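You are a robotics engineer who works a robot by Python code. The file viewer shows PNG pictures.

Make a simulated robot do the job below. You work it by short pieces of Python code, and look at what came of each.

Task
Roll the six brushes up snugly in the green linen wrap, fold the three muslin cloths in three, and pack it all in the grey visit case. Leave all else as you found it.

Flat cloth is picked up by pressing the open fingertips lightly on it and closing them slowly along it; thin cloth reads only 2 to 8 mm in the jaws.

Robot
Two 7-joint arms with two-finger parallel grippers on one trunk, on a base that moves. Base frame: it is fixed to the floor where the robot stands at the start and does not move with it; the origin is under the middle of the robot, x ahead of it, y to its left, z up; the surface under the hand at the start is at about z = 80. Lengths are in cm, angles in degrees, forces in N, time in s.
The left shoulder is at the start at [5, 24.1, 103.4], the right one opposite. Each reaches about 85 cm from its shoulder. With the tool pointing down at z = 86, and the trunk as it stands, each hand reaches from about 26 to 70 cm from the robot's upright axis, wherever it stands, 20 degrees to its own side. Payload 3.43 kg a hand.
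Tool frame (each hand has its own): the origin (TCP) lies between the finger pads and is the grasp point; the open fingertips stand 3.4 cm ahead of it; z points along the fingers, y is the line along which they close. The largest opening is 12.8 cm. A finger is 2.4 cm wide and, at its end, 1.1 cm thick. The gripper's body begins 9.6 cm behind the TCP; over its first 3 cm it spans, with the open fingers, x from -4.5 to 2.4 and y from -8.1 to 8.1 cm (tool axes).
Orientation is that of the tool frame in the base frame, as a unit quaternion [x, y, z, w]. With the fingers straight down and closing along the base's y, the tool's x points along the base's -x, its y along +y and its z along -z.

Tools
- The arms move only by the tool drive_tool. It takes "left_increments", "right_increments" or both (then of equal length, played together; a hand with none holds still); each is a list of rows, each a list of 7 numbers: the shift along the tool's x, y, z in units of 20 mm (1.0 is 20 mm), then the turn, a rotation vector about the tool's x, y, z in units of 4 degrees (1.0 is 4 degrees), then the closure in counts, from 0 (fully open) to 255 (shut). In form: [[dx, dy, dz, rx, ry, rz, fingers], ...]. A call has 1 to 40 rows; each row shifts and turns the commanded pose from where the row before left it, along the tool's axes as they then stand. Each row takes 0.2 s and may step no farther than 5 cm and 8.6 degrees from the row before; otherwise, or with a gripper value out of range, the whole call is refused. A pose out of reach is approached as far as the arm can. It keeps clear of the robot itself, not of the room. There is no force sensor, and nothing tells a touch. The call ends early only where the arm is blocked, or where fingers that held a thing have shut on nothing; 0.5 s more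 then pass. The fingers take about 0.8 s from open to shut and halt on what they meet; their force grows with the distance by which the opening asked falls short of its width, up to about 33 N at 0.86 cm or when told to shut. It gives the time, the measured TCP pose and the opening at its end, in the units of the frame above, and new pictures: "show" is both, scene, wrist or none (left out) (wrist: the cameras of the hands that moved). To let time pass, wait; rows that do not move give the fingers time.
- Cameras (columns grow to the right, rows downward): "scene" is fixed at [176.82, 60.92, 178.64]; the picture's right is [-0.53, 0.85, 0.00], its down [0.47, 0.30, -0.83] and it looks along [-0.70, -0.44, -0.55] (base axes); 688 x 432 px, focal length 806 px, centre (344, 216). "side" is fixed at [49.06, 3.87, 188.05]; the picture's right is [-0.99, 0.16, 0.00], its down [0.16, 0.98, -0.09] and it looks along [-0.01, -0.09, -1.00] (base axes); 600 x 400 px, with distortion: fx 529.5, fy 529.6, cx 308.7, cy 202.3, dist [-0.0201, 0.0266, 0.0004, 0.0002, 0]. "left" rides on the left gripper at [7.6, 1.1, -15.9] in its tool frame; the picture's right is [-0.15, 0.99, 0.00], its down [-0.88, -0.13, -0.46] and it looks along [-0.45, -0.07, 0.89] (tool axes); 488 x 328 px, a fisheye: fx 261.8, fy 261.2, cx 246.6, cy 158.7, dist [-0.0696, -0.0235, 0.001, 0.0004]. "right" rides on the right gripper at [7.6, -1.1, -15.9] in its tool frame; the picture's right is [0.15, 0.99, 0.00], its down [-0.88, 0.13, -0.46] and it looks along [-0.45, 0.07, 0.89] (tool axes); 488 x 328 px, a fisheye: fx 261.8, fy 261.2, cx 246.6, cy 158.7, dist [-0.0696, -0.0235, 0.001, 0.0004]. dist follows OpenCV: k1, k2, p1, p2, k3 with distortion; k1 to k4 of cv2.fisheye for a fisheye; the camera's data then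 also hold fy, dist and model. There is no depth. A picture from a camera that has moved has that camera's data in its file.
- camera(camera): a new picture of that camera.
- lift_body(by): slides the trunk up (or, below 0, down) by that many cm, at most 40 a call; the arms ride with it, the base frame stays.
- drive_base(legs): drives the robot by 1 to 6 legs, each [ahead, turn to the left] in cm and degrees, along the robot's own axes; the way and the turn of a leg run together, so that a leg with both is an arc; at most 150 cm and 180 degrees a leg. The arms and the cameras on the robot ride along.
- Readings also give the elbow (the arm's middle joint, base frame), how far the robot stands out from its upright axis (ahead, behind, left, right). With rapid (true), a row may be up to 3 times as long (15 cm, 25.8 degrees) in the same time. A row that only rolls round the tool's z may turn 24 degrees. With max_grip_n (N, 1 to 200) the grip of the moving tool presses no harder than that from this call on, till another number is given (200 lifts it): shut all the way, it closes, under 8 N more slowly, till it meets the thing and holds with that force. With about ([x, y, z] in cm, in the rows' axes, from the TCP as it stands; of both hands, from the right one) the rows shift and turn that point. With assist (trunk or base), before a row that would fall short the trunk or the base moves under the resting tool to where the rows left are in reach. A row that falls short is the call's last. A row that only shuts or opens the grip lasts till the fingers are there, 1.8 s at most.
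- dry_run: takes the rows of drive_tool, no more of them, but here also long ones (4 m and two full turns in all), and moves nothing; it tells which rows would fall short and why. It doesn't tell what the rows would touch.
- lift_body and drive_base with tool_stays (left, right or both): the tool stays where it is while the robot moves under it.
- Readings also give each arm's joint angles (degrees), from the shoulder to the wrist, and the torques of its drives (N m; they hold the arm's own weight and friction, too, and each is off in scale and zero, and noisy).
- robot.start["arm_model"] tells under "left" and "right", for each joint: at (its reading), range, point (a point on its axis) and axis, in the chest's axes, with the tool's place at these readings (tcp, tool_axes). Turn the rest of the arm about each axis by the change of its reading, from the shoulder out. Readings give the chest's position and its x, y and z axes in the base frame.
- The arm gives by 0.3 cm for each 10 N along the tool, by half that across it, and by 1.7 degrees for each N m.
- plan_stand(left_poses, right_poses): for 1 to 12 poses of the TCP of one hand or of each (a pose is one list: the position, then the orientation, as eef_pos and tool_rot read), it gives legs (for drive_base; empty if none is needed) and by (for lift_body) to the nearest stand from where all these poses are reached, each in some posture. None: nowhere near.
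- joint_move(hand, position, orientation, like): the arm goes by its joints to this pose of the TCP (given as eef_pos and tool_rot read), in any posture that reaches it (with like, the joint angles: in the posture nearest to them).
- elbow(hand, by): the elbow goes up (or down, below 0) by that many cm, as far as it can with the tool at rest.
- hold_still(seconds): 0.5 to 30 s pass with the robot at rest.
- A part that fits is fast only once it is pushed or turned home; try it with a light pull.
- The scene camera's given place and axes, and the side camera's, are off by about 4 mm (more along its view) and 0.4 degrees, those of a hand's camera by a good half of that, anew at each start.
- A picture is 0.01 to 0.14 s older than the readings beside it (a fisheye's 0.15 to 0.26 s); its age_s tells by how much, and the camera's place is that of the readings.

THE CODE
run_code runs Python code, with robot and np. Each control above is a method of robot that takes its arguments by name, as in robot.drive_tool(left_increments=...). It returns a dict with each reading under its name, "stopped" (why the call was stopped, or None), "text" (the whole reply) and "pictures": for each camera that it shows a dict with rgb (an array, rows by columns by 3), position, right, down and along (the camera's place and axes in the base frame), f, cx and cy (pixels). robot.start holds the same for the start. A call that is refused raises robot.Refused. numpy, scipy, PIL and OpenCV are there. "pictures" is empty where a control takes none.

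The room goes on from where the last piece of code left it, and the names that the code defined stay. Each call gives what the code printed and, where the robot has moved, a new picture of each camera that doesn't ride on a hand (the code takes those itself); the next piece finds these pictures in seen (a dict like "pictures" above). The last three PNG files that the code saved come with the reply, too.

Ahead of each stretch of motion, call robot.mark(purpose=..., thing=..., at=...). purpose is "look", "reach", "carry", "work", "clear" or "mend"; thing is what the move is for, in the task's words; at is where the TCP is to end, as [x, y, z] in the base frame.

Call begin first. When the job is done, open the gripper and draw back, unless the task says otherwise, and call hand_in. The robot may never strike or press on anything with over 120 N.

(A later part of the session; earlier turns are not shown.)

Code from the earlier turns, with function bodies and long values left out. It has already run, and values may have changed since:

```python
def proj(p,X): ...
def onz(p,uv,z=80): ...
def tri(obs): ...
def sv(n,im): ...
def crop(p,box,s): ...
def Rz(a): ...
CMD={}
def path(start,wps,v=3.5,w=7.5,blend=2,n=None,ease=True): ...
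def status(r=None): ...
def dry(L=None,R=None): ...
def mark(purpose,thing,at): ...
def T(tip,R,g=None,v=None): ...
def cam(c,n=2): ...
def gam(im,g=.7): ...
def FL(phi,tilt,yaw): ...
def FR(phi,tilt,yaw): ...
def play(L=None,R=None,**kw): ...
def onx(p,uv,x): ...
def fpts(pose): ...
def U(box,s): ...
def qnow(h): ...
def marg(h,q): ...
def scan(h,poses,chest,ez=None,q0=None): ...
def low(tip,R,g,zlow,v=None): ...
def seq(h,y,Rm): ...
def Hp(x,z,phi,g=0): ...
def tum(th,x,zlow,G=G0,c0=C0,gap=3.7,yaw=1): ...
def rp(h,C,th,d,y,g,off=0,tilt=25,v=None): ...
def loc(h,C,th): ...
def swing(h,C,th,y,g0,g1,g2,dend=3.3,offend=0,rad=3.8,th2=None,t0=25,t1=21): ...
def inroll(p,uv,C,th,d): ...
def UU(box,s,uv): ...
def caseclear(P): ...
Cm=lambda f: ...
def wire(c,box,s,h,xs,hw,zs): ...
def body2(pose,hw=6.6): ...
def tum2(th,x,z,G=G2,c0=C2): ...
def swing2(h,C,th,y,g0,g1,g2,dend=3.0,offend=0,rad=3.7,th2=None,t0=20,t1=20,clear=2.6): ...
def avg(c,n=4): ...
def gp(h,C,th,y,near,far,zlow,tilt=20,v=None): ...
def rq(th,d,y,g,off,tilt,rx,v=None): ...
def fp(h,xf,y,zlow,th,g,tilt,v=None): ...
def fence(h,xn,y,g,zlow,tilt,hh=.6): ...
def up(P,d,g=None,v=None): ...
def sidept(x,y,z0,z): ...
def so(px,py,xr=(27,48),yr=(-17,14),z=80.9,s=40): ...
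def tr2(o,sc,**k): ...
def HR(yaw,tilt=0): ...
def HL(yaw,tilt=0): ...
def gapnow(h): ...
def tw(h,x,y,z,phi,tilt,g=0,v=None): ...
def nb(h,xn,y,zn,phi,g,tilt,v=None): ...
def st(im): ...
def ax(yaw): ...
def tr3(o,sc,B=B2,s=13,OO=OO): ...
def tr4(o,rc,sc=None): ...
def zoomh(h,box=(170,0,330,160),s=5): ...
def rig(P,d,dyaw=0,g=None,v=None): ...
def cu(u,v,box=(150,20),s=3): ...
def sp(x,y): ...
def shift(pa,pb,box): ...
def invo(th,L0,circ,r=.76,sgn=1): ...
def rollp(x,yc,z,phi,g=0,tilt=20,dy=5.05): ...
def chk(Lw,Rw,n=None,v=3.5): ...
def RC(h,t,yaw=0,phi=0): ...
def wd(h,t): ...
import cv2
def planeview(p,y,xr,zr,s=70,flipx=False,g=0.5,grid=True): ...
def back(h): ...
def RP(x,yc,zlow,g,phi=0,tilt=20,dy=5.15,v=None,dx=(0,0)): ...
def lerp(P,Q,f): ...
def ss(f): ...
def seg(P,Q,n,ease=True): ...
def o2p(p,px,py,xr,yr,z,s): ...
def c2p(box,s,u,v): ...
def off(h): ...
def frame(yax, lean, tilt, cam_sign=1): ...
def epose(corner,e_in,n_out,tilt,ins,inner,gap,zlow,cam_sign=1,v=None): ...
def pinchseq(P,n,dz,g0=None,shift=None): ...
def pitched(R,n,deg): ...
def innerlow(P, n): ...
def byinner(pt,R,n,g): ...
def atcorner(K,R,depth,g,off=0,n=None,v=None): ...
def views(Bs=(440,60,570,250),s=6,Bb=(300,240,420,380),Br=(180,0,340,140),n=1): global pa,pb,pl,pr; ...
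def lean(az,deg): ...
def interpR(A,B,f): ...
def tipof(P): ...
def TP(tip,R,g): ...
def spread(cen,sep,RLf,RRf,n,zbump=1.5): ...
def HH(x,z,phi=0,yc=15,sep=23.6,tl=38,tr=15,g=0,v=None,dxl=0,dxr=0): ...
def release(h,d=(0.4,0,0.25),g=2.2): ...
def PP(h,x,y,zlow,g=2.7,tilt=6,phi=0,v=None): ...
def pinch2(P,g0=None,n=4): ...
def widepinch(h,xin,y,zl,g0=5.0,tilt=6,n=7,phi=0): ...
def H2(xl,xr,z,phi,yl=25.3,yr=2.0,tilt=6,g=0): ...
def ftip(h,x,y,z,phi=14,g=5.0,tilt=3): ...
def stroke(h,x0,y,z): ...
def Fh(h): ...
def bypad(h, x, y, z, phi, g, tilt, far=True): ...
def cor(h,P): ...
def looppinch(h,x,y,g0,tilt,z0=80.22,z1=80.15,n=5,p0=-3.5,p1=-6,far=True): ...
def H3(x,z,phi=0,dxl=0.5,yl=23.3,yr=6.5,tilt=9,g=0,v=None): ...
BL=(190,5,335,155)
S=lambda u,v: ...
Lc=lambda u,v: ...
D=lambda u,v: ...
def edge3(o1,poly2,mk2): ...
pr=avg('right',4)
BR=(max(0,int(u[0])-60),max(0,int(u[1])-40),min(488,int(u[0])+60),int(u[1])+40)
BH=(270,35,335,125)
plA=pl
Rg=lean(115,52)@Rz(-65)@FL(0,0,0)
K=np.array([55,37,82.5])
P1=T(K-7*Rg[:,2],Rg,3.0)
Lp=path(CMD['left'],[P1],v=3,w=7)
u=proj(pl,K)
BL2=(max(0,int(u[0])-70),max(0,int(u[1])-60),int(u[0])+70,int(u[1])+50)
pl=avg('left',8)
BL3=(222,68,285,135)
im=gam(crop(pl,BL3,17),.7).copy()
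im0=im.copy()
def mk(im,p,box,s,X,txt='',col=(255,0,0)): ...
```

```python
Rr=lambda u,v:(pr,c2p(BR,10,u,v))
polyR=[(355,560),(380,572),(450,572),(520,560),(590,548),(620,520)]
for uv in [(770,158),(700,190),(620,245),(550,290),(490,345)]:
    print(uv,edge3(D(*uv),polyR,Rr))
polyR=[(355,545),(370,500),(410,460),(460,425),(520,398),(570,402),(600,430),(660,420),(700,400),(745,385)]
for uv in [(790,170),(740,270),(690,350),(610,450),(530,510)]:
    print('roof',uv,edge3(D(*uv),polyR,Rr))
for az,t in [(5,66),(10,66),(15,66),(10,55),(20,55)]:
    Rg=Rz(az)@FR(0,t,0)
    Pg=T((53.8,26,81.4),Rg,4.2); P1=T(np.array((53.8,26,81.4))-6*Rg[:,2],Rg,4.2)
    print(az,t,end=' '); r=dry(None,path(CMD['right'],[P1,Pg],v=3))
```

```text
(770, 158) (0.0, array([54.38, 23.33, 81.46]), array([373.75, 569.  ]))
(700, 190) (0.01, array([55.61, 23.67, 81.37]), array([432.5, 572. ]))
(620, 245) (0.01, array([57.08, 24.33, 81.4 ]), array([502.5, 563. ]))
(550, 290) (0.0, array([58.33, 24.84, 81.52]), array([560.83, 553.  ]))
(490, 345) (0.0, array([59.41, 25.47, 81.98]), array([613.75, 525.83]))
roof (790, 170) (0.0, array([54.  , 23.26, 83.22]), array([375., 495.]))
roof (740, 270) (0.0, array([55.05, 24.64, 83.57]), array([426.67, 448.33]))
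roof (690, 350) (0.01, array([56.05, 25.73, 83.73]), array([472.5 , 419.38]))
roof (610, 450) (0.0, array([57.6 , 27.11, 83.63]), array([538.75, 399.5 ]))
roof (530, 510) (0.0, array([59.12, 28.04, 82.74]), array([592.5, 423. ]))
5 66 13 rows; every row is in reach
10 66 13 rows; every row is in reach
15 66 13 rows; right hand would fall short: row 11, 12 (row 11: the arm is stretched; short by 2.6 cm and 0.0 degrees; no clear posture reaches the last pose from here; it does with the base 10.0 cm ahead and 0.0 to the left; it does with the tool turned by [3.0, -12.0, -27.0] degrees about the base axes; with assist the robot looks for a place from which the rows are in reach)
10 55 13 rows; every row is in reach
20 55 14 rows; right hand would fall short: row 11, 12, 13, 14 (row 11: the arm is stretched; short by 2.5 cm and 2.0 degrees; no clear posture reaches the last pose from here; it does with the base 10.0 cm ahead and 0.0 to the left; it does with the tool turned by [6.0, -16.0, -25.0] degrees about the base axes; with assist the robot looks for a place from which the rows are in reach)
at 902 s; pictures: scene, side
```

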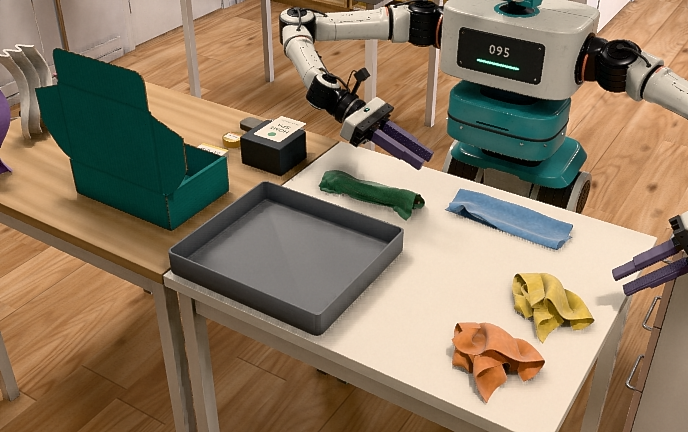

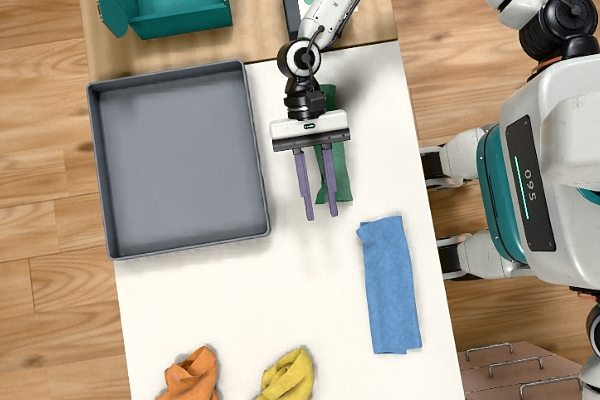

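```python
Rg=Rz(5)@FR(0,66,0); G=np.array((53.8,26,81.8))
P1=T(G-7*Rg[:,2],Rg,4.2)
Rp=path(CMD['right'],[T((52,13,89),Rg,4.2),P1],v=3.2)
mark('reach','yellow muslin cloth',P1[0])
r=play(None,Rp)
pr=avg('right',4); u=proj(pr,np.array([55,25,82.5]))
BR=(int(u[0])-55,int(u[1])-55,int(u[0])+55,int(u[1])+45); im=gam(crop(pr,BR,10),.85).copy()
Pg=T(G,Rg,4.2)
for q in fpts(Pg): mk(im,pr,BR,10,q)
sv('a.png',im); print(BR)
```

```text
L pos [51.72 44.66 89.05] err [0.18 0.23 0.15] rot err 0.3 gap 3.02 q [65.1, 73.3, -63.2, 63.0, -46.4, 79.5, -172.4] elb [15.0, 53.3, 104.3]
R pos [54.68 16.49 85.97] err [ 0.05 -0.05 -0.06] rot err 0.3 gap 4.12 q [79.0, 6.2, -95.5, 53.2, -26.7, 46.0, -83.7] elb [35.4, -25.5, 101.8]
t 904.3 stopped None chest [-0.0, -0.0, 107.89]
wall 2 s, rows 10
(198, 59, 308, 159)
at 904 s; pictures: scene, side, a.png
```

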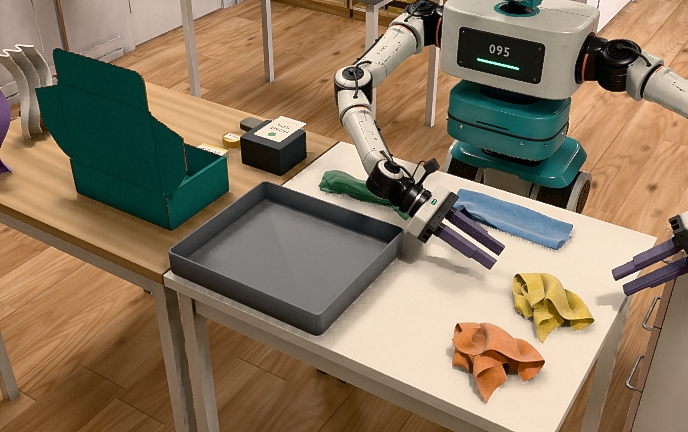

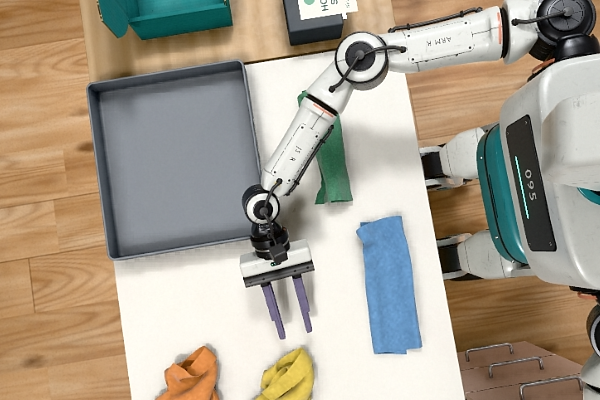

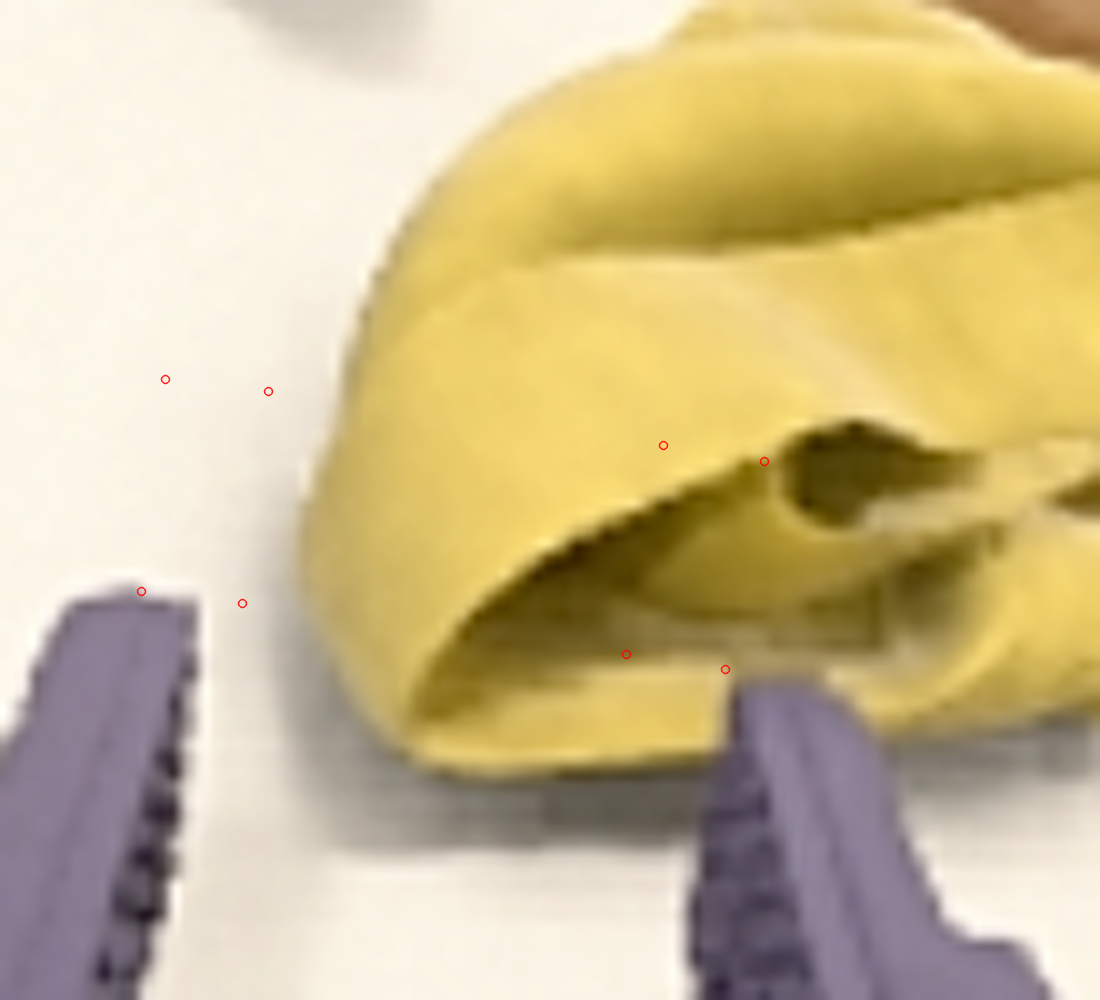

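```python
G=np.array((53.85,25.7,81.5)); Pg=T(G,Rg,4.2)
Rp=path(CMD['right'],[T(G-3*Rg[:,2]+[0,0,-0.2],Rg,4.2),Pg],v=1.8)
for g,dx,dz in [(3.4,-0.15,0),(2.6,-0.3,0.05),(1.9,-0.4,0.1),(1.3,-0.45,0.15),(0,-0.45,0.2),(0,-0.45,0.2),(0,-0.45,0.2)]:
    Rp.append(T(G+[dx,0,dz],Rg,g))
mark('reach','yellow muslin cloth',Rp[-1][0])
r=play(None,Rp)
pr=avg('right',3); pa=cam('scene',2); pb=cam('side',2)
sv('a.png',gam(crop(pr,(180,70,330,190),7),.85)); sv('b.png',crop(pa,(470,240,610,350),8))
```

```text
L pos [51.72 44.66 89.04] err [0.18 0.23 0.14] rot err 0.3 gap 3.02 q [65.1, 73.3, -63.2, 63.0, -46.4, 79.5, -172.4] elb [15.0, 53.3, 104.2]
R pos [53.79 22.54 83.1 ] err [ 0.12 -0.07  0.02] rot err 0.3 gap 0.17 q [75.0, -5.6, -94.6, 40.5, -27.7, 46.0, -85.9] elb [34.6, -19.1, 99.8]
t 907.7 stopped None chest [-0.0, -0.0, 107.89]
wall 6 s, rows 13
at 908 s; pictures: scene, side, a.png, b.png
```

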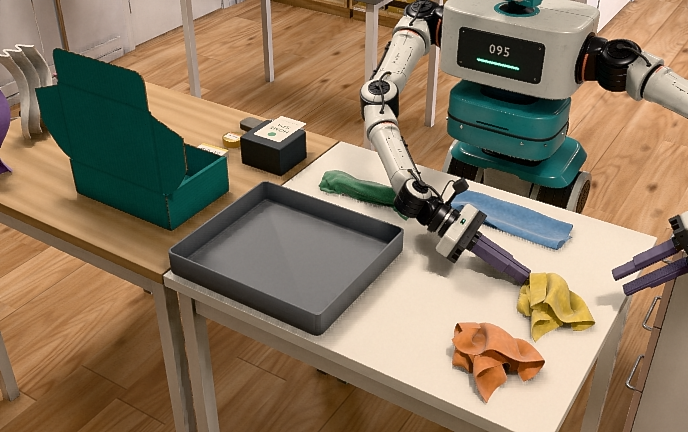

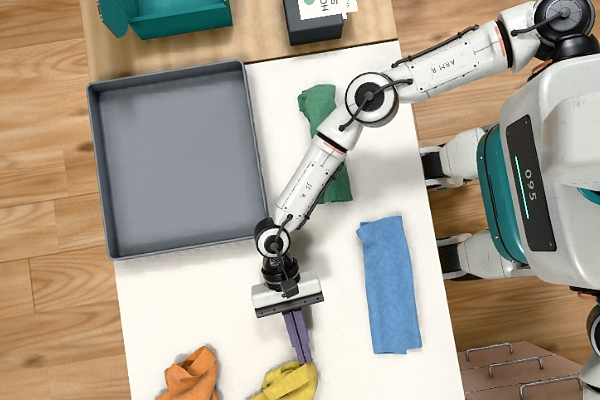

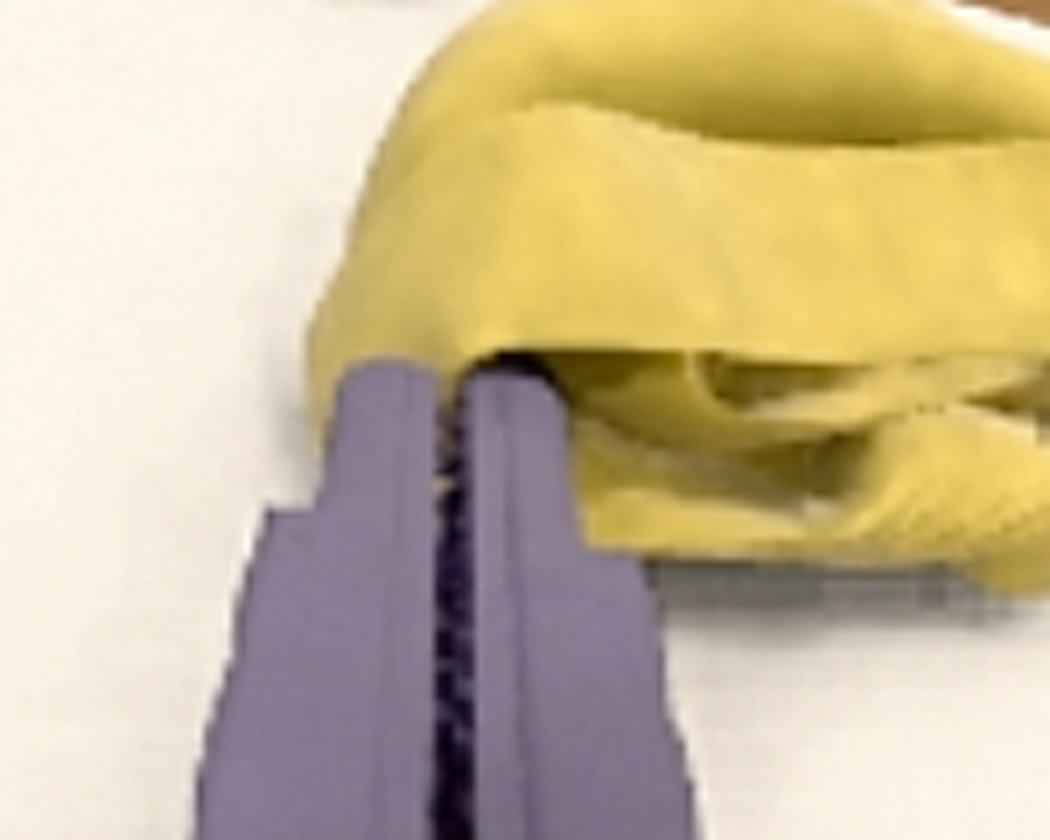

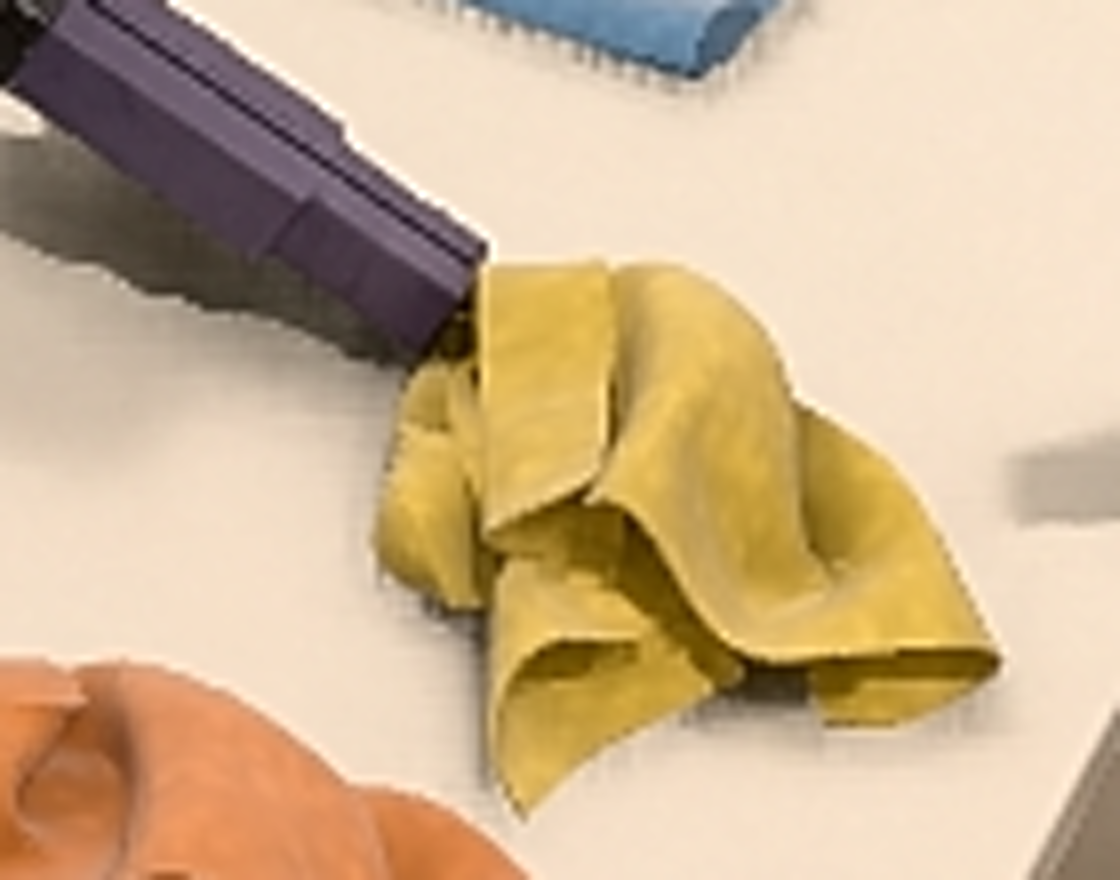

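```python
Rw=[T((52.5,24,87),Rz(3)@FR(0,58,0),0),T((49,16,99),FR(0,38,0),0),T((46,9,112),FR(0,18,0),0)]
Lw=[T((51,42,93),lean(105,62)@Rz(-35)@FL(0,0,0),3.2),T((46,30,101),FL(0,82,0),3.2)]
Rp=path(CMD['right'],Rw,v=2.2,blend=4); Lp=path(CMD['left'],Lw,v=2,n=len(Rp),blend=4)
r=dry(Lp,Rp)
if 'every row' in r['text']:
    mark('carry','yellow muslin cloth',Rp[-1][0]); r=play(Lp,Rp)
    robot.hold_still(seconds=2)
    pa=cam('scene',2); pl=cam('left',2); pr=cam('right',2)
    sv('a.png',crop(pa,(430,40,640,290),4.5)); sv('b.png',cv2.resize(pl['rgb'],None,fx=2.4,fy=2.4,interpolation=cv2.INTER_CUBIC)); sv('c.png',cv2.resize(pr['rgb'],None,fx=2.4,fy=2.4,interpolation=cv2.INTER_CUBIC))
```

```text
21 rows; every row is in reach
L pos [ 46.23  33.53 101.58] err [0.23 0.16 0.11] rot err 0.5 gap 3.32 q [68.2, 70.3, -64.0, 67.8, -16.9, 94.9, -88.4] elb [16.6, 52.7, 104.1]
R pos [ 46.02   7.79 115.17] err [ 0.02 -0.16 -0.06] rot err 0.2 gap 0.17 q [137.0, -1.8, -112.9, 53.5, -28.0, 87.5, -38.1] elb [26.7, -21.3, 129.9]
t 912.3 stopped None chest [0.01, -0.01, 107.86]
wall 13 s, rows 21
at 915 s; pictures: scene, side, a.png, b.png, c.png
```

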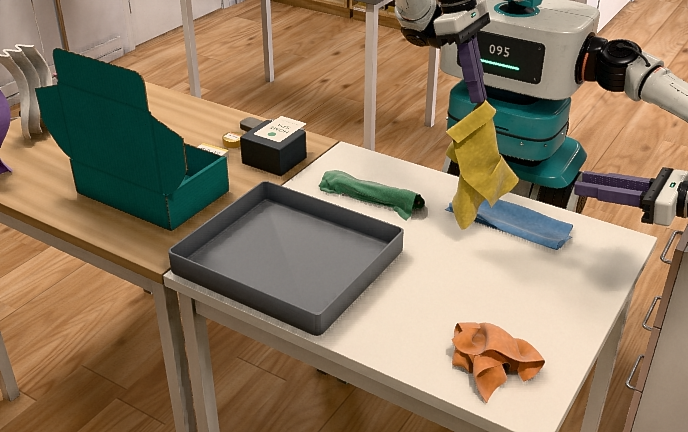

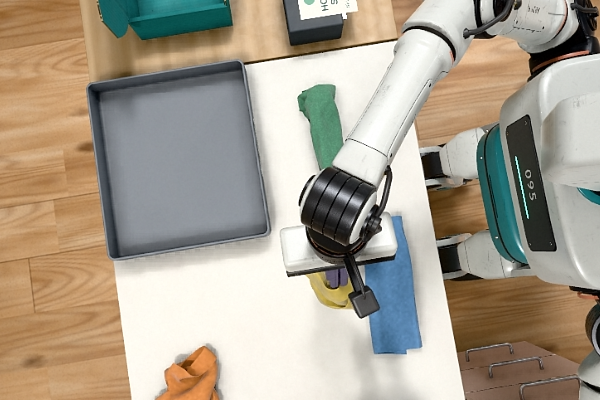

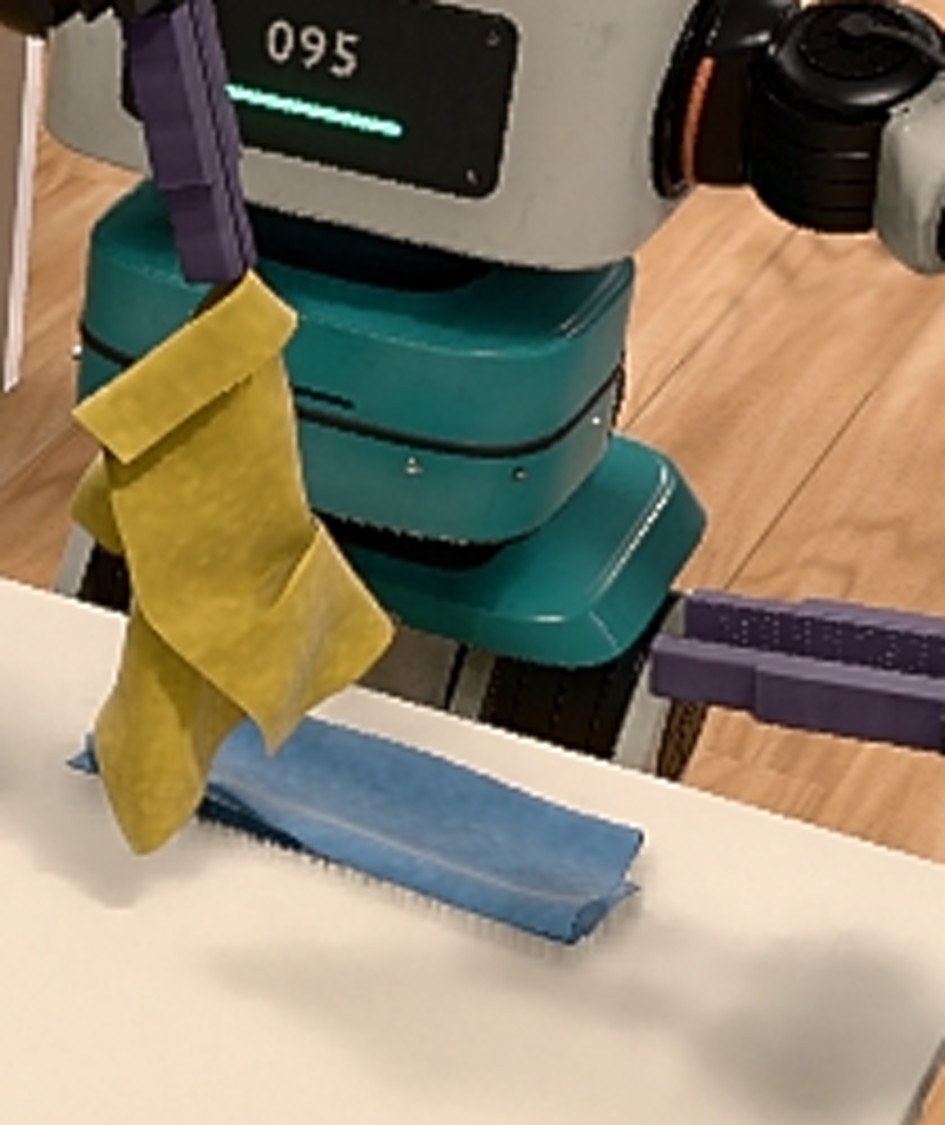

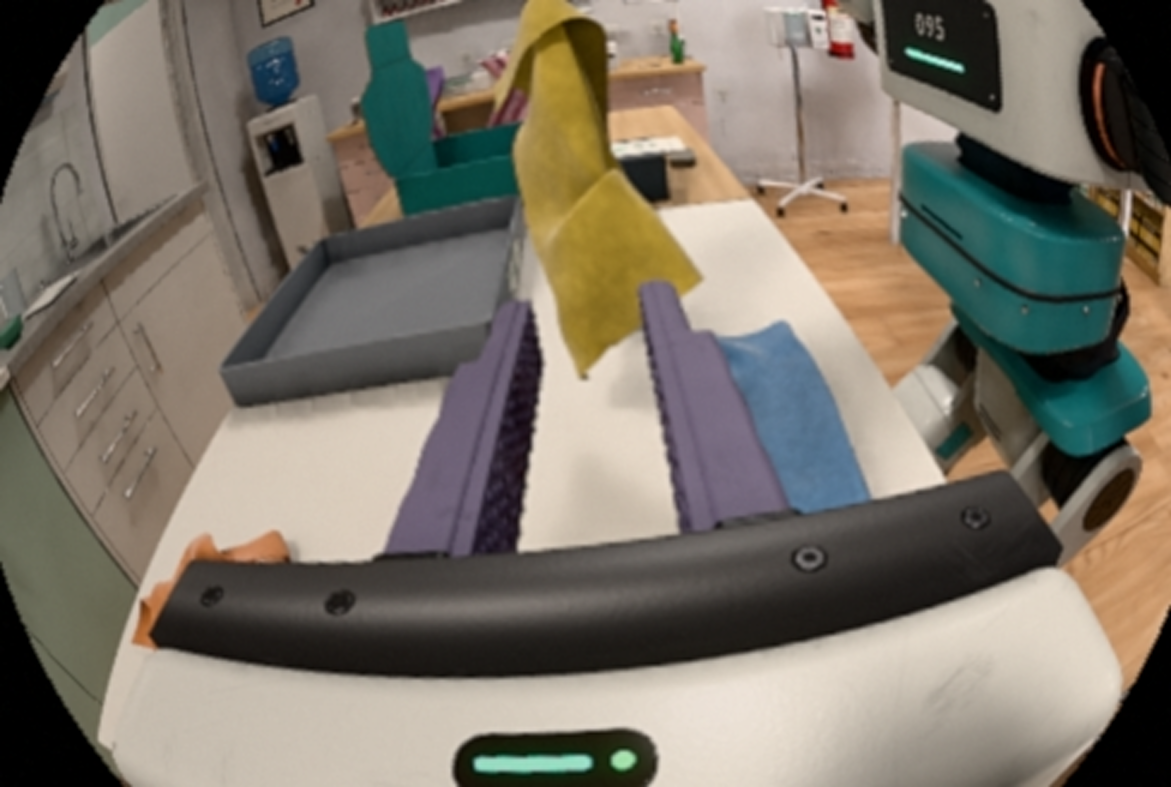

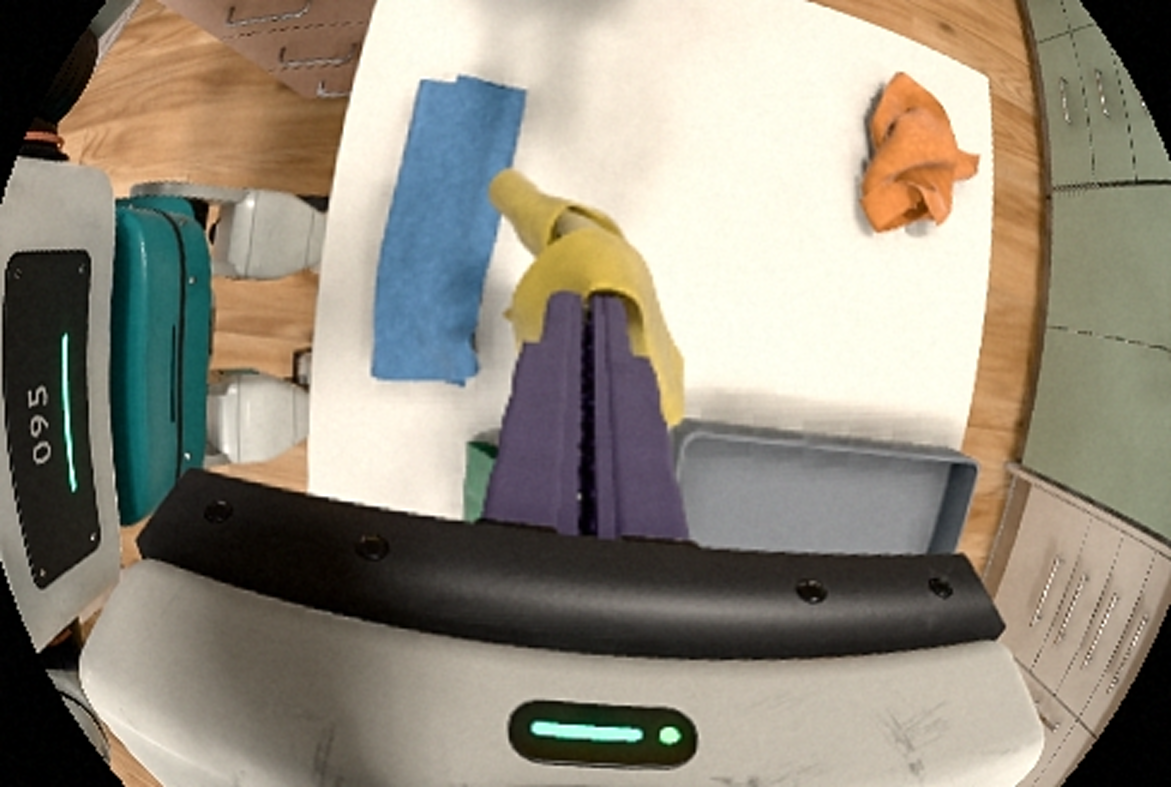

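```python
pa=cam('scene',2); pl=cam('left',2); pr=cam('right',2); pb=cam('side',2)
BS=(435,90,530,240); BL=(190,0,310,170); BR=(190,55,300,190)
sv('a.png',crop(pa,BS,8)); sv('b.png',gam(crop(pl,BL,7),.85)); sv('c.png',crop(pr,BR,8))
```

```text
at 915 s; pictures: a.png, b.png, c.png
```

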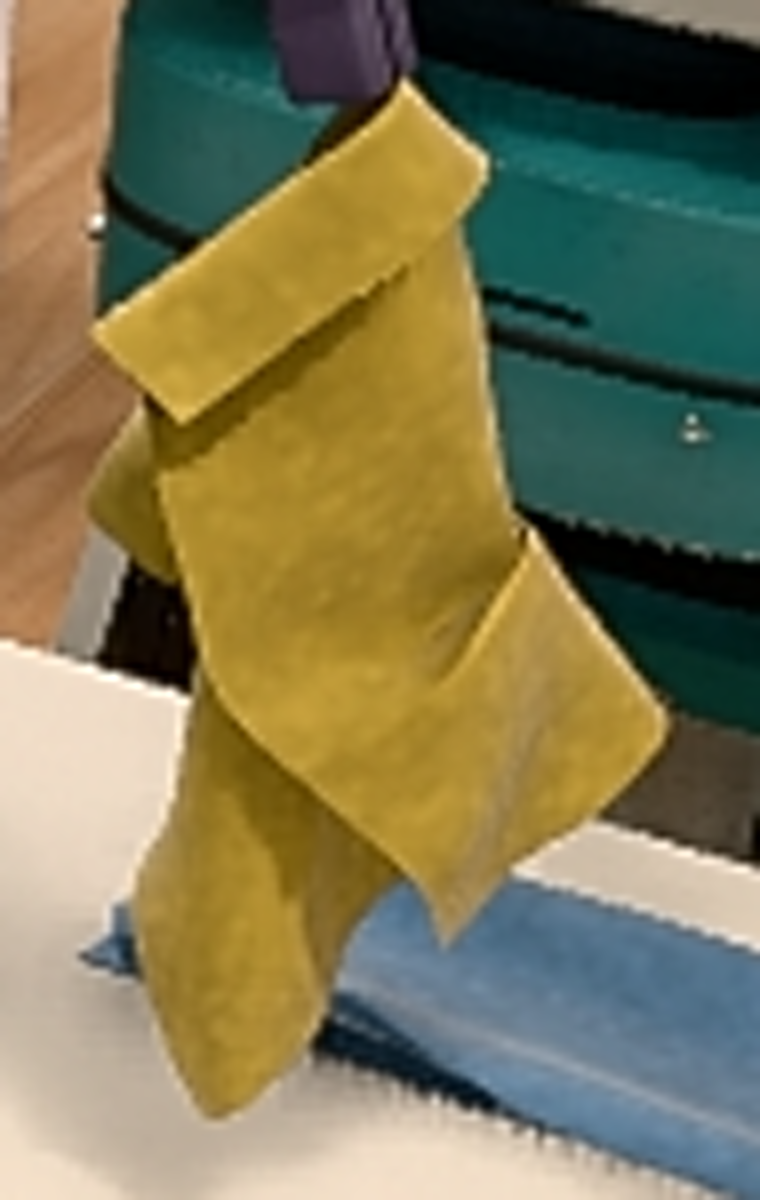

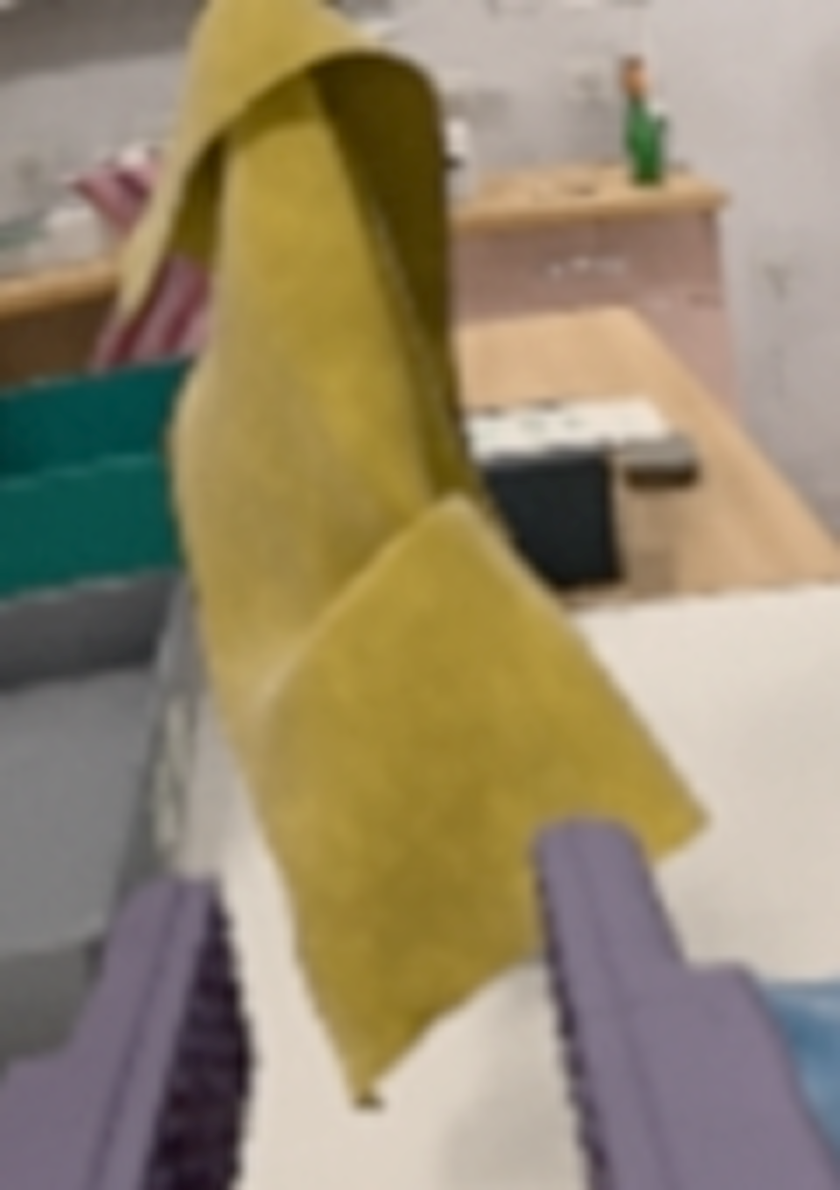

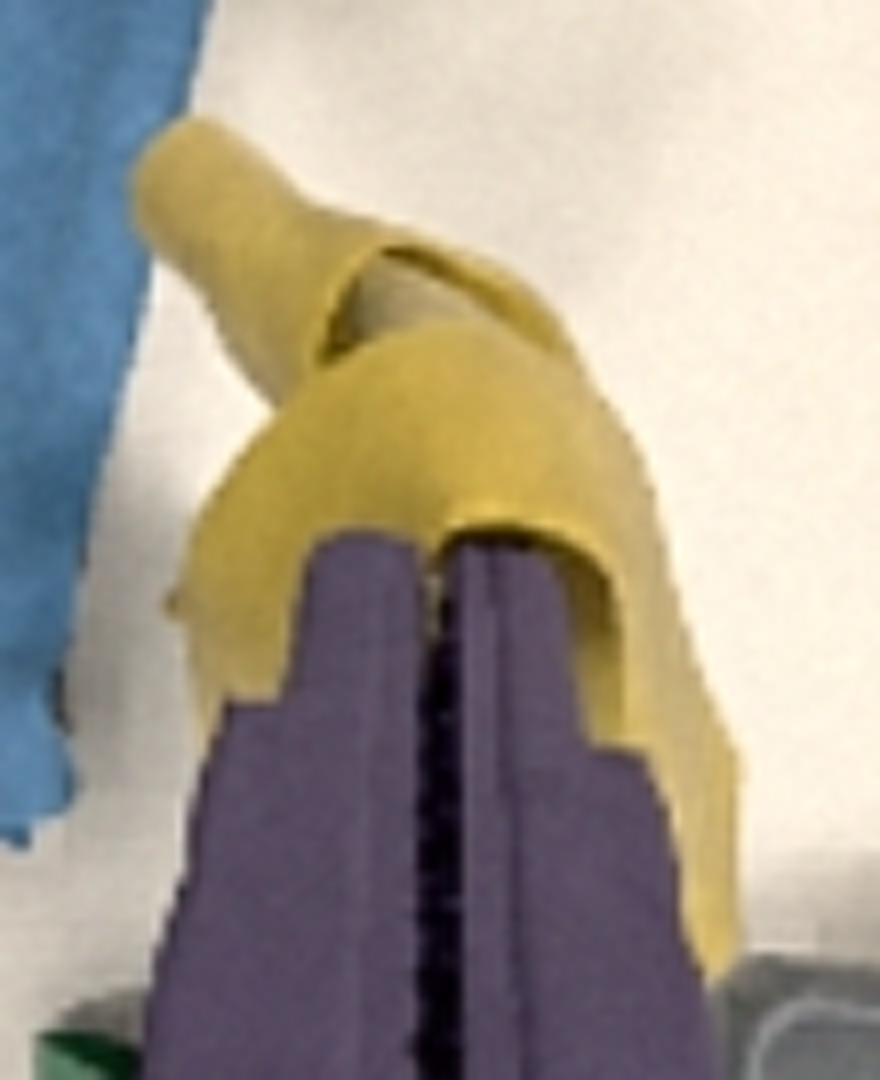

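```python
S=lambda u,v:(pa,c2p(BS,8,u,v)); Lc=lambda u,v:(pl,c2p(BL,7,u,v)); Rr=lambda u,v:(pr,c2p(BR,8,u,v))
print('F',tri([S(446,946),Lc(362,1100)]))
print('right tip',tri([S(668,722),Lc(708,822),Rr(175,140)]))
print('crimp top',tri([S(527,528),Lc(457,495),Rr(375,255)]))
print('A',tri([S(93,335),Rr(720,980)]),tri([S(93,335),Lc(95,365)]))
print('B',tri([S(183,422),Lc(130,260)]))
print('kink G side',tri([S(518,866),Lc(480,980)]))
print('kink A side',tri([S(400,868),Lc(297,930)]))
poly=[(446,946),(400,868),(300,785),(215,690),(185,590),(163,475)]
for uv in [(330,1020),(297,930),(260,820),(215,680),(190,550),(175,430)]:
    print(uv,edge3(Lc(*uv),poly,S))
poly=[(446,946),(518,866),(590,820),(668,722)]
for uv in [(420,1035),(480,980),(530,960)]:
    print(uv,edge3(Lc(*uv),poly,S))
print('bottom',onx(pa,c2p(BS,8,218,1118),47),tri([S(218,1118),Lc(370,1103)]))
```

```text
F (array([48.02, 15.1 , 89.82]), [1.13, 1.13])
right tip (array([40.82, 16.82, 94.75]), [0.33, 0.31, 0.26])
crimp top (array([ 44.76,  14.11, 101.32]), [0.16, 0.32, 0.24])
A (array([ 50.69,   4.76, 106.5 ]), [0.15, 0.15]) (array([ 51.54,   5.35, 105.24]), [1.55, 1.55])
B (array([ 50.96,   7.56, 105.84]), [0.73, 0.73])
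kink G side (array([45.36, 15.39, 91.71]), [0.36, 0.36])
kink A side (array([49.01, 13.72, 92.82]), [0.55, 0.55])
(330, 1020) (0.35, array([48.65, 14.96, 91.  ]), array([446., 946.]))
(297, 930) (0.02, array([49.17, 14.35, 92.55]), array([424.92, 910.25]))
(260, 820) (0.0, array([49.67, 12.6 , 94.44]), array([358.33, 833.42]))
(215, 680) (0.02, array([50.36,  9.89, 96.8 ]), array([253.96, 733.54]))
(190, 550) (0.01, array([50.54,  8.15, 99.46]), array([195.  , 623.33]))
(175, 430) (0.01, array([ 50.44,   7.21, 102.18]), array([170.33, 513.33]))
(420, 1035) (0.31, array([46.87, 14.31, 89.83]), array([446., 946.]))
(480, 980) (0.0, array([45.5 , 14.57, 90.82]), array([485.  , 902.67]))
(530, 960) (0.0, array([44.38, 14.85, 91.31]), array([515.  , 869.33]))
bottom [47.    8.63 82.92] (array([48.86,  9.35, 84.35]), [0.07, 0.07])
at 915 s; pictures: none, as the robot has not moved
```

```python
tipR=tipof(CMD['right']); F0=np.array([48,14.5,89.8])-tipR
for tip,yaw,t in [((45,3,114),70,18),((43,2,115),70,18),((43,0,115),75,15),((45,0,114),80,12),((42,0,117),70,15)]:
    Rt=Rz(yaw)@FR(0,t,0); Rp=path(CMD['right'],[T(tip,Rt,0)],w=4,blend=4)
    F=np.array(tip)+Rz(yaw)@F0
    az=176+yaw-270
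    RL=Rz(az)@FL(0,98,0)
    Lp=path(CMD['left'],[T(F+[0,0,1]-7*RL[:,2],RL,3.2),T(F+[0,0,1]+2*RL[:,2],RL,3.2)],n=len(Rp))
    print(tip,yaw,t,'F',F,'az',az,end=' '); r=dry(Lp,Rp)
```

```text
(45, 3, 114) 70 18 F [40.52  6.76 91.8 ] az -24 22 rows; right hand would fall short: row 16, 17, 18, 19 (row 16: the arm would meet the robot's body; short by 0.3 cm and 3.0 degrees; the last pose is in reach with the trunk moved by 15.0 cm; with assist the robot looks for a place from which the rows are in reach)
(43, 2, 115) 70 18 F [38.52  5.76 92.8 ] az -24 22 rows; every row is in reach
(43, 0, 115) 75 15 F [38.21  3.36 92.8 ] az -19 23 rows; right hand would fall short: row 21 (row 21: joint 3, 6 at its end (1 is at the shoulder); short by 0.3 cm and 3.0 degrees; the last pose is in reach with the trunk moved by 10.0 cm; with assist the robot looks for a place from which the rows are in reach)
(45, 0, 114) 80 12 F [39.93  2.92 91.8 ] az -14 24 rows; right hand would fall short: row 20 (row 20: the arm would meet the robot's body; short by 0.4 cm and 4.0 degrees; the last pose is in reach with the trunk moved by 10.0 cm; with assist the robot looks for a place from which the rows are in reach)
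(42, 0, 117) 70 15 F [37.52  3.76 94.8 ] az -24 22 rows; right hand would fall short: row 19 (row 19: joint 3, 6 at its end (1 is at the shoulder); short by 0.5 cm and 3.0 degrees; the last pose is in reach with the trunk moved by 10.0 cm; with assist the robot looks for a place from which the rows are in reach)
at 915 s; pictures: scene, side
```

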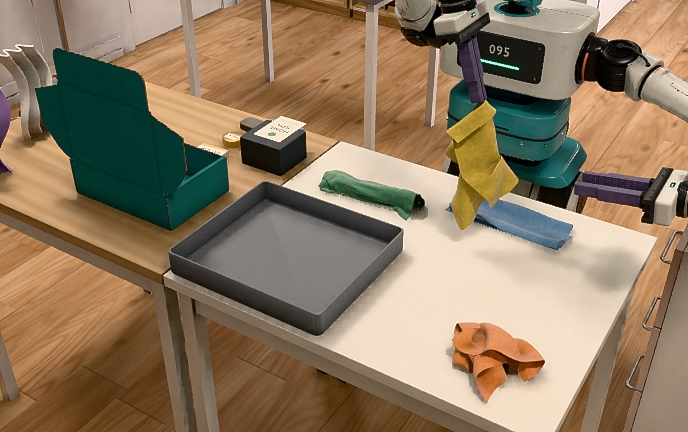

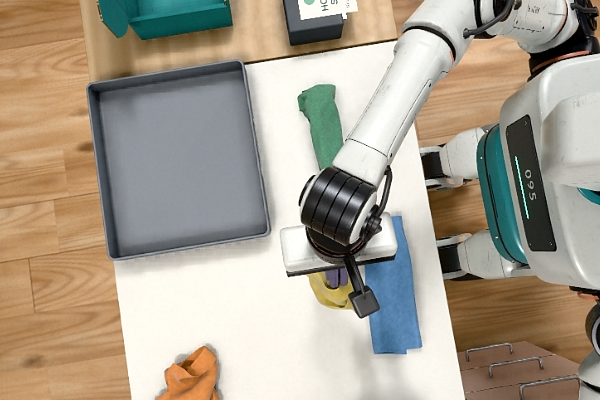

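```python
tip=np.array((44,2,114.5)); yaw=58
Rt=Rz(yaw)@FR(0,18,0); Rp=path(CMD['right'],[T(tip,Rt,0)],w=4,blend=6)
F=tip+Rz(yaw)@F0; RL=Rz(-33)@FL(0,97,0)
Lw=[T(F+[0,0,1.2]-8*RL[:,2],RL,3.4)]
Lp=path(CMD['left'],Lw,n=len(Rp),blend=3)
r=dry(Lp,Rp); print(F, body2(Lp[-1])[:,2].min())
if 'every row' in r['text']:
    mark('reach','yellow muslin cloth',Lp[-1][0]); r=play(Lp,Rp)
    robot.hold_still(seconds=4)
    pa=cam('scene',1); pl=cam('left',1); pb=cam('side',1); pr=cam('right',1)
    BS=(410,70,560,240)
    sv('a.png',crop(pa,BS,7)); sv('b.png',cv2.resize(pl['rgb'],None,fx=2.4,fy=2.4,interpolation=cv2.INTER_CUBIC)); sv('c.png',cv2.resize(pr['rgb'],None,fx=2.4,fy=2.4,interpolation=cv2.INTER_CUBIC))
```

```text
21 rows; every row is in reach
[40.4   6.61 92.3 ] 85.93806099512327
L pos [46.65 16.33 92.1 ] err [ 0.09  0.23 -0.01] rot err 0.3 gap 3.32 q [68.3, 31.0, -81.8, 39.7, -9.4, 115.2, -104.4] elb [30.7, 38.4, 98.0]
R pos [ 44.85   1.33 117.57] err [-0.04 -0.11 -0.16] rot err 0.3 gap 0.15 q [137.2, -12.5, -142.5, 29.3, 0.1, 115.3, -110.8] elb [26.6, -16.2, 128.8]
t 920.0 stopped None chest [-0.0, -0.0, 107.91]
wall 11 s, rows 21
at 924 s; pictures: scene, side, a.png, b.png, c.png
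```

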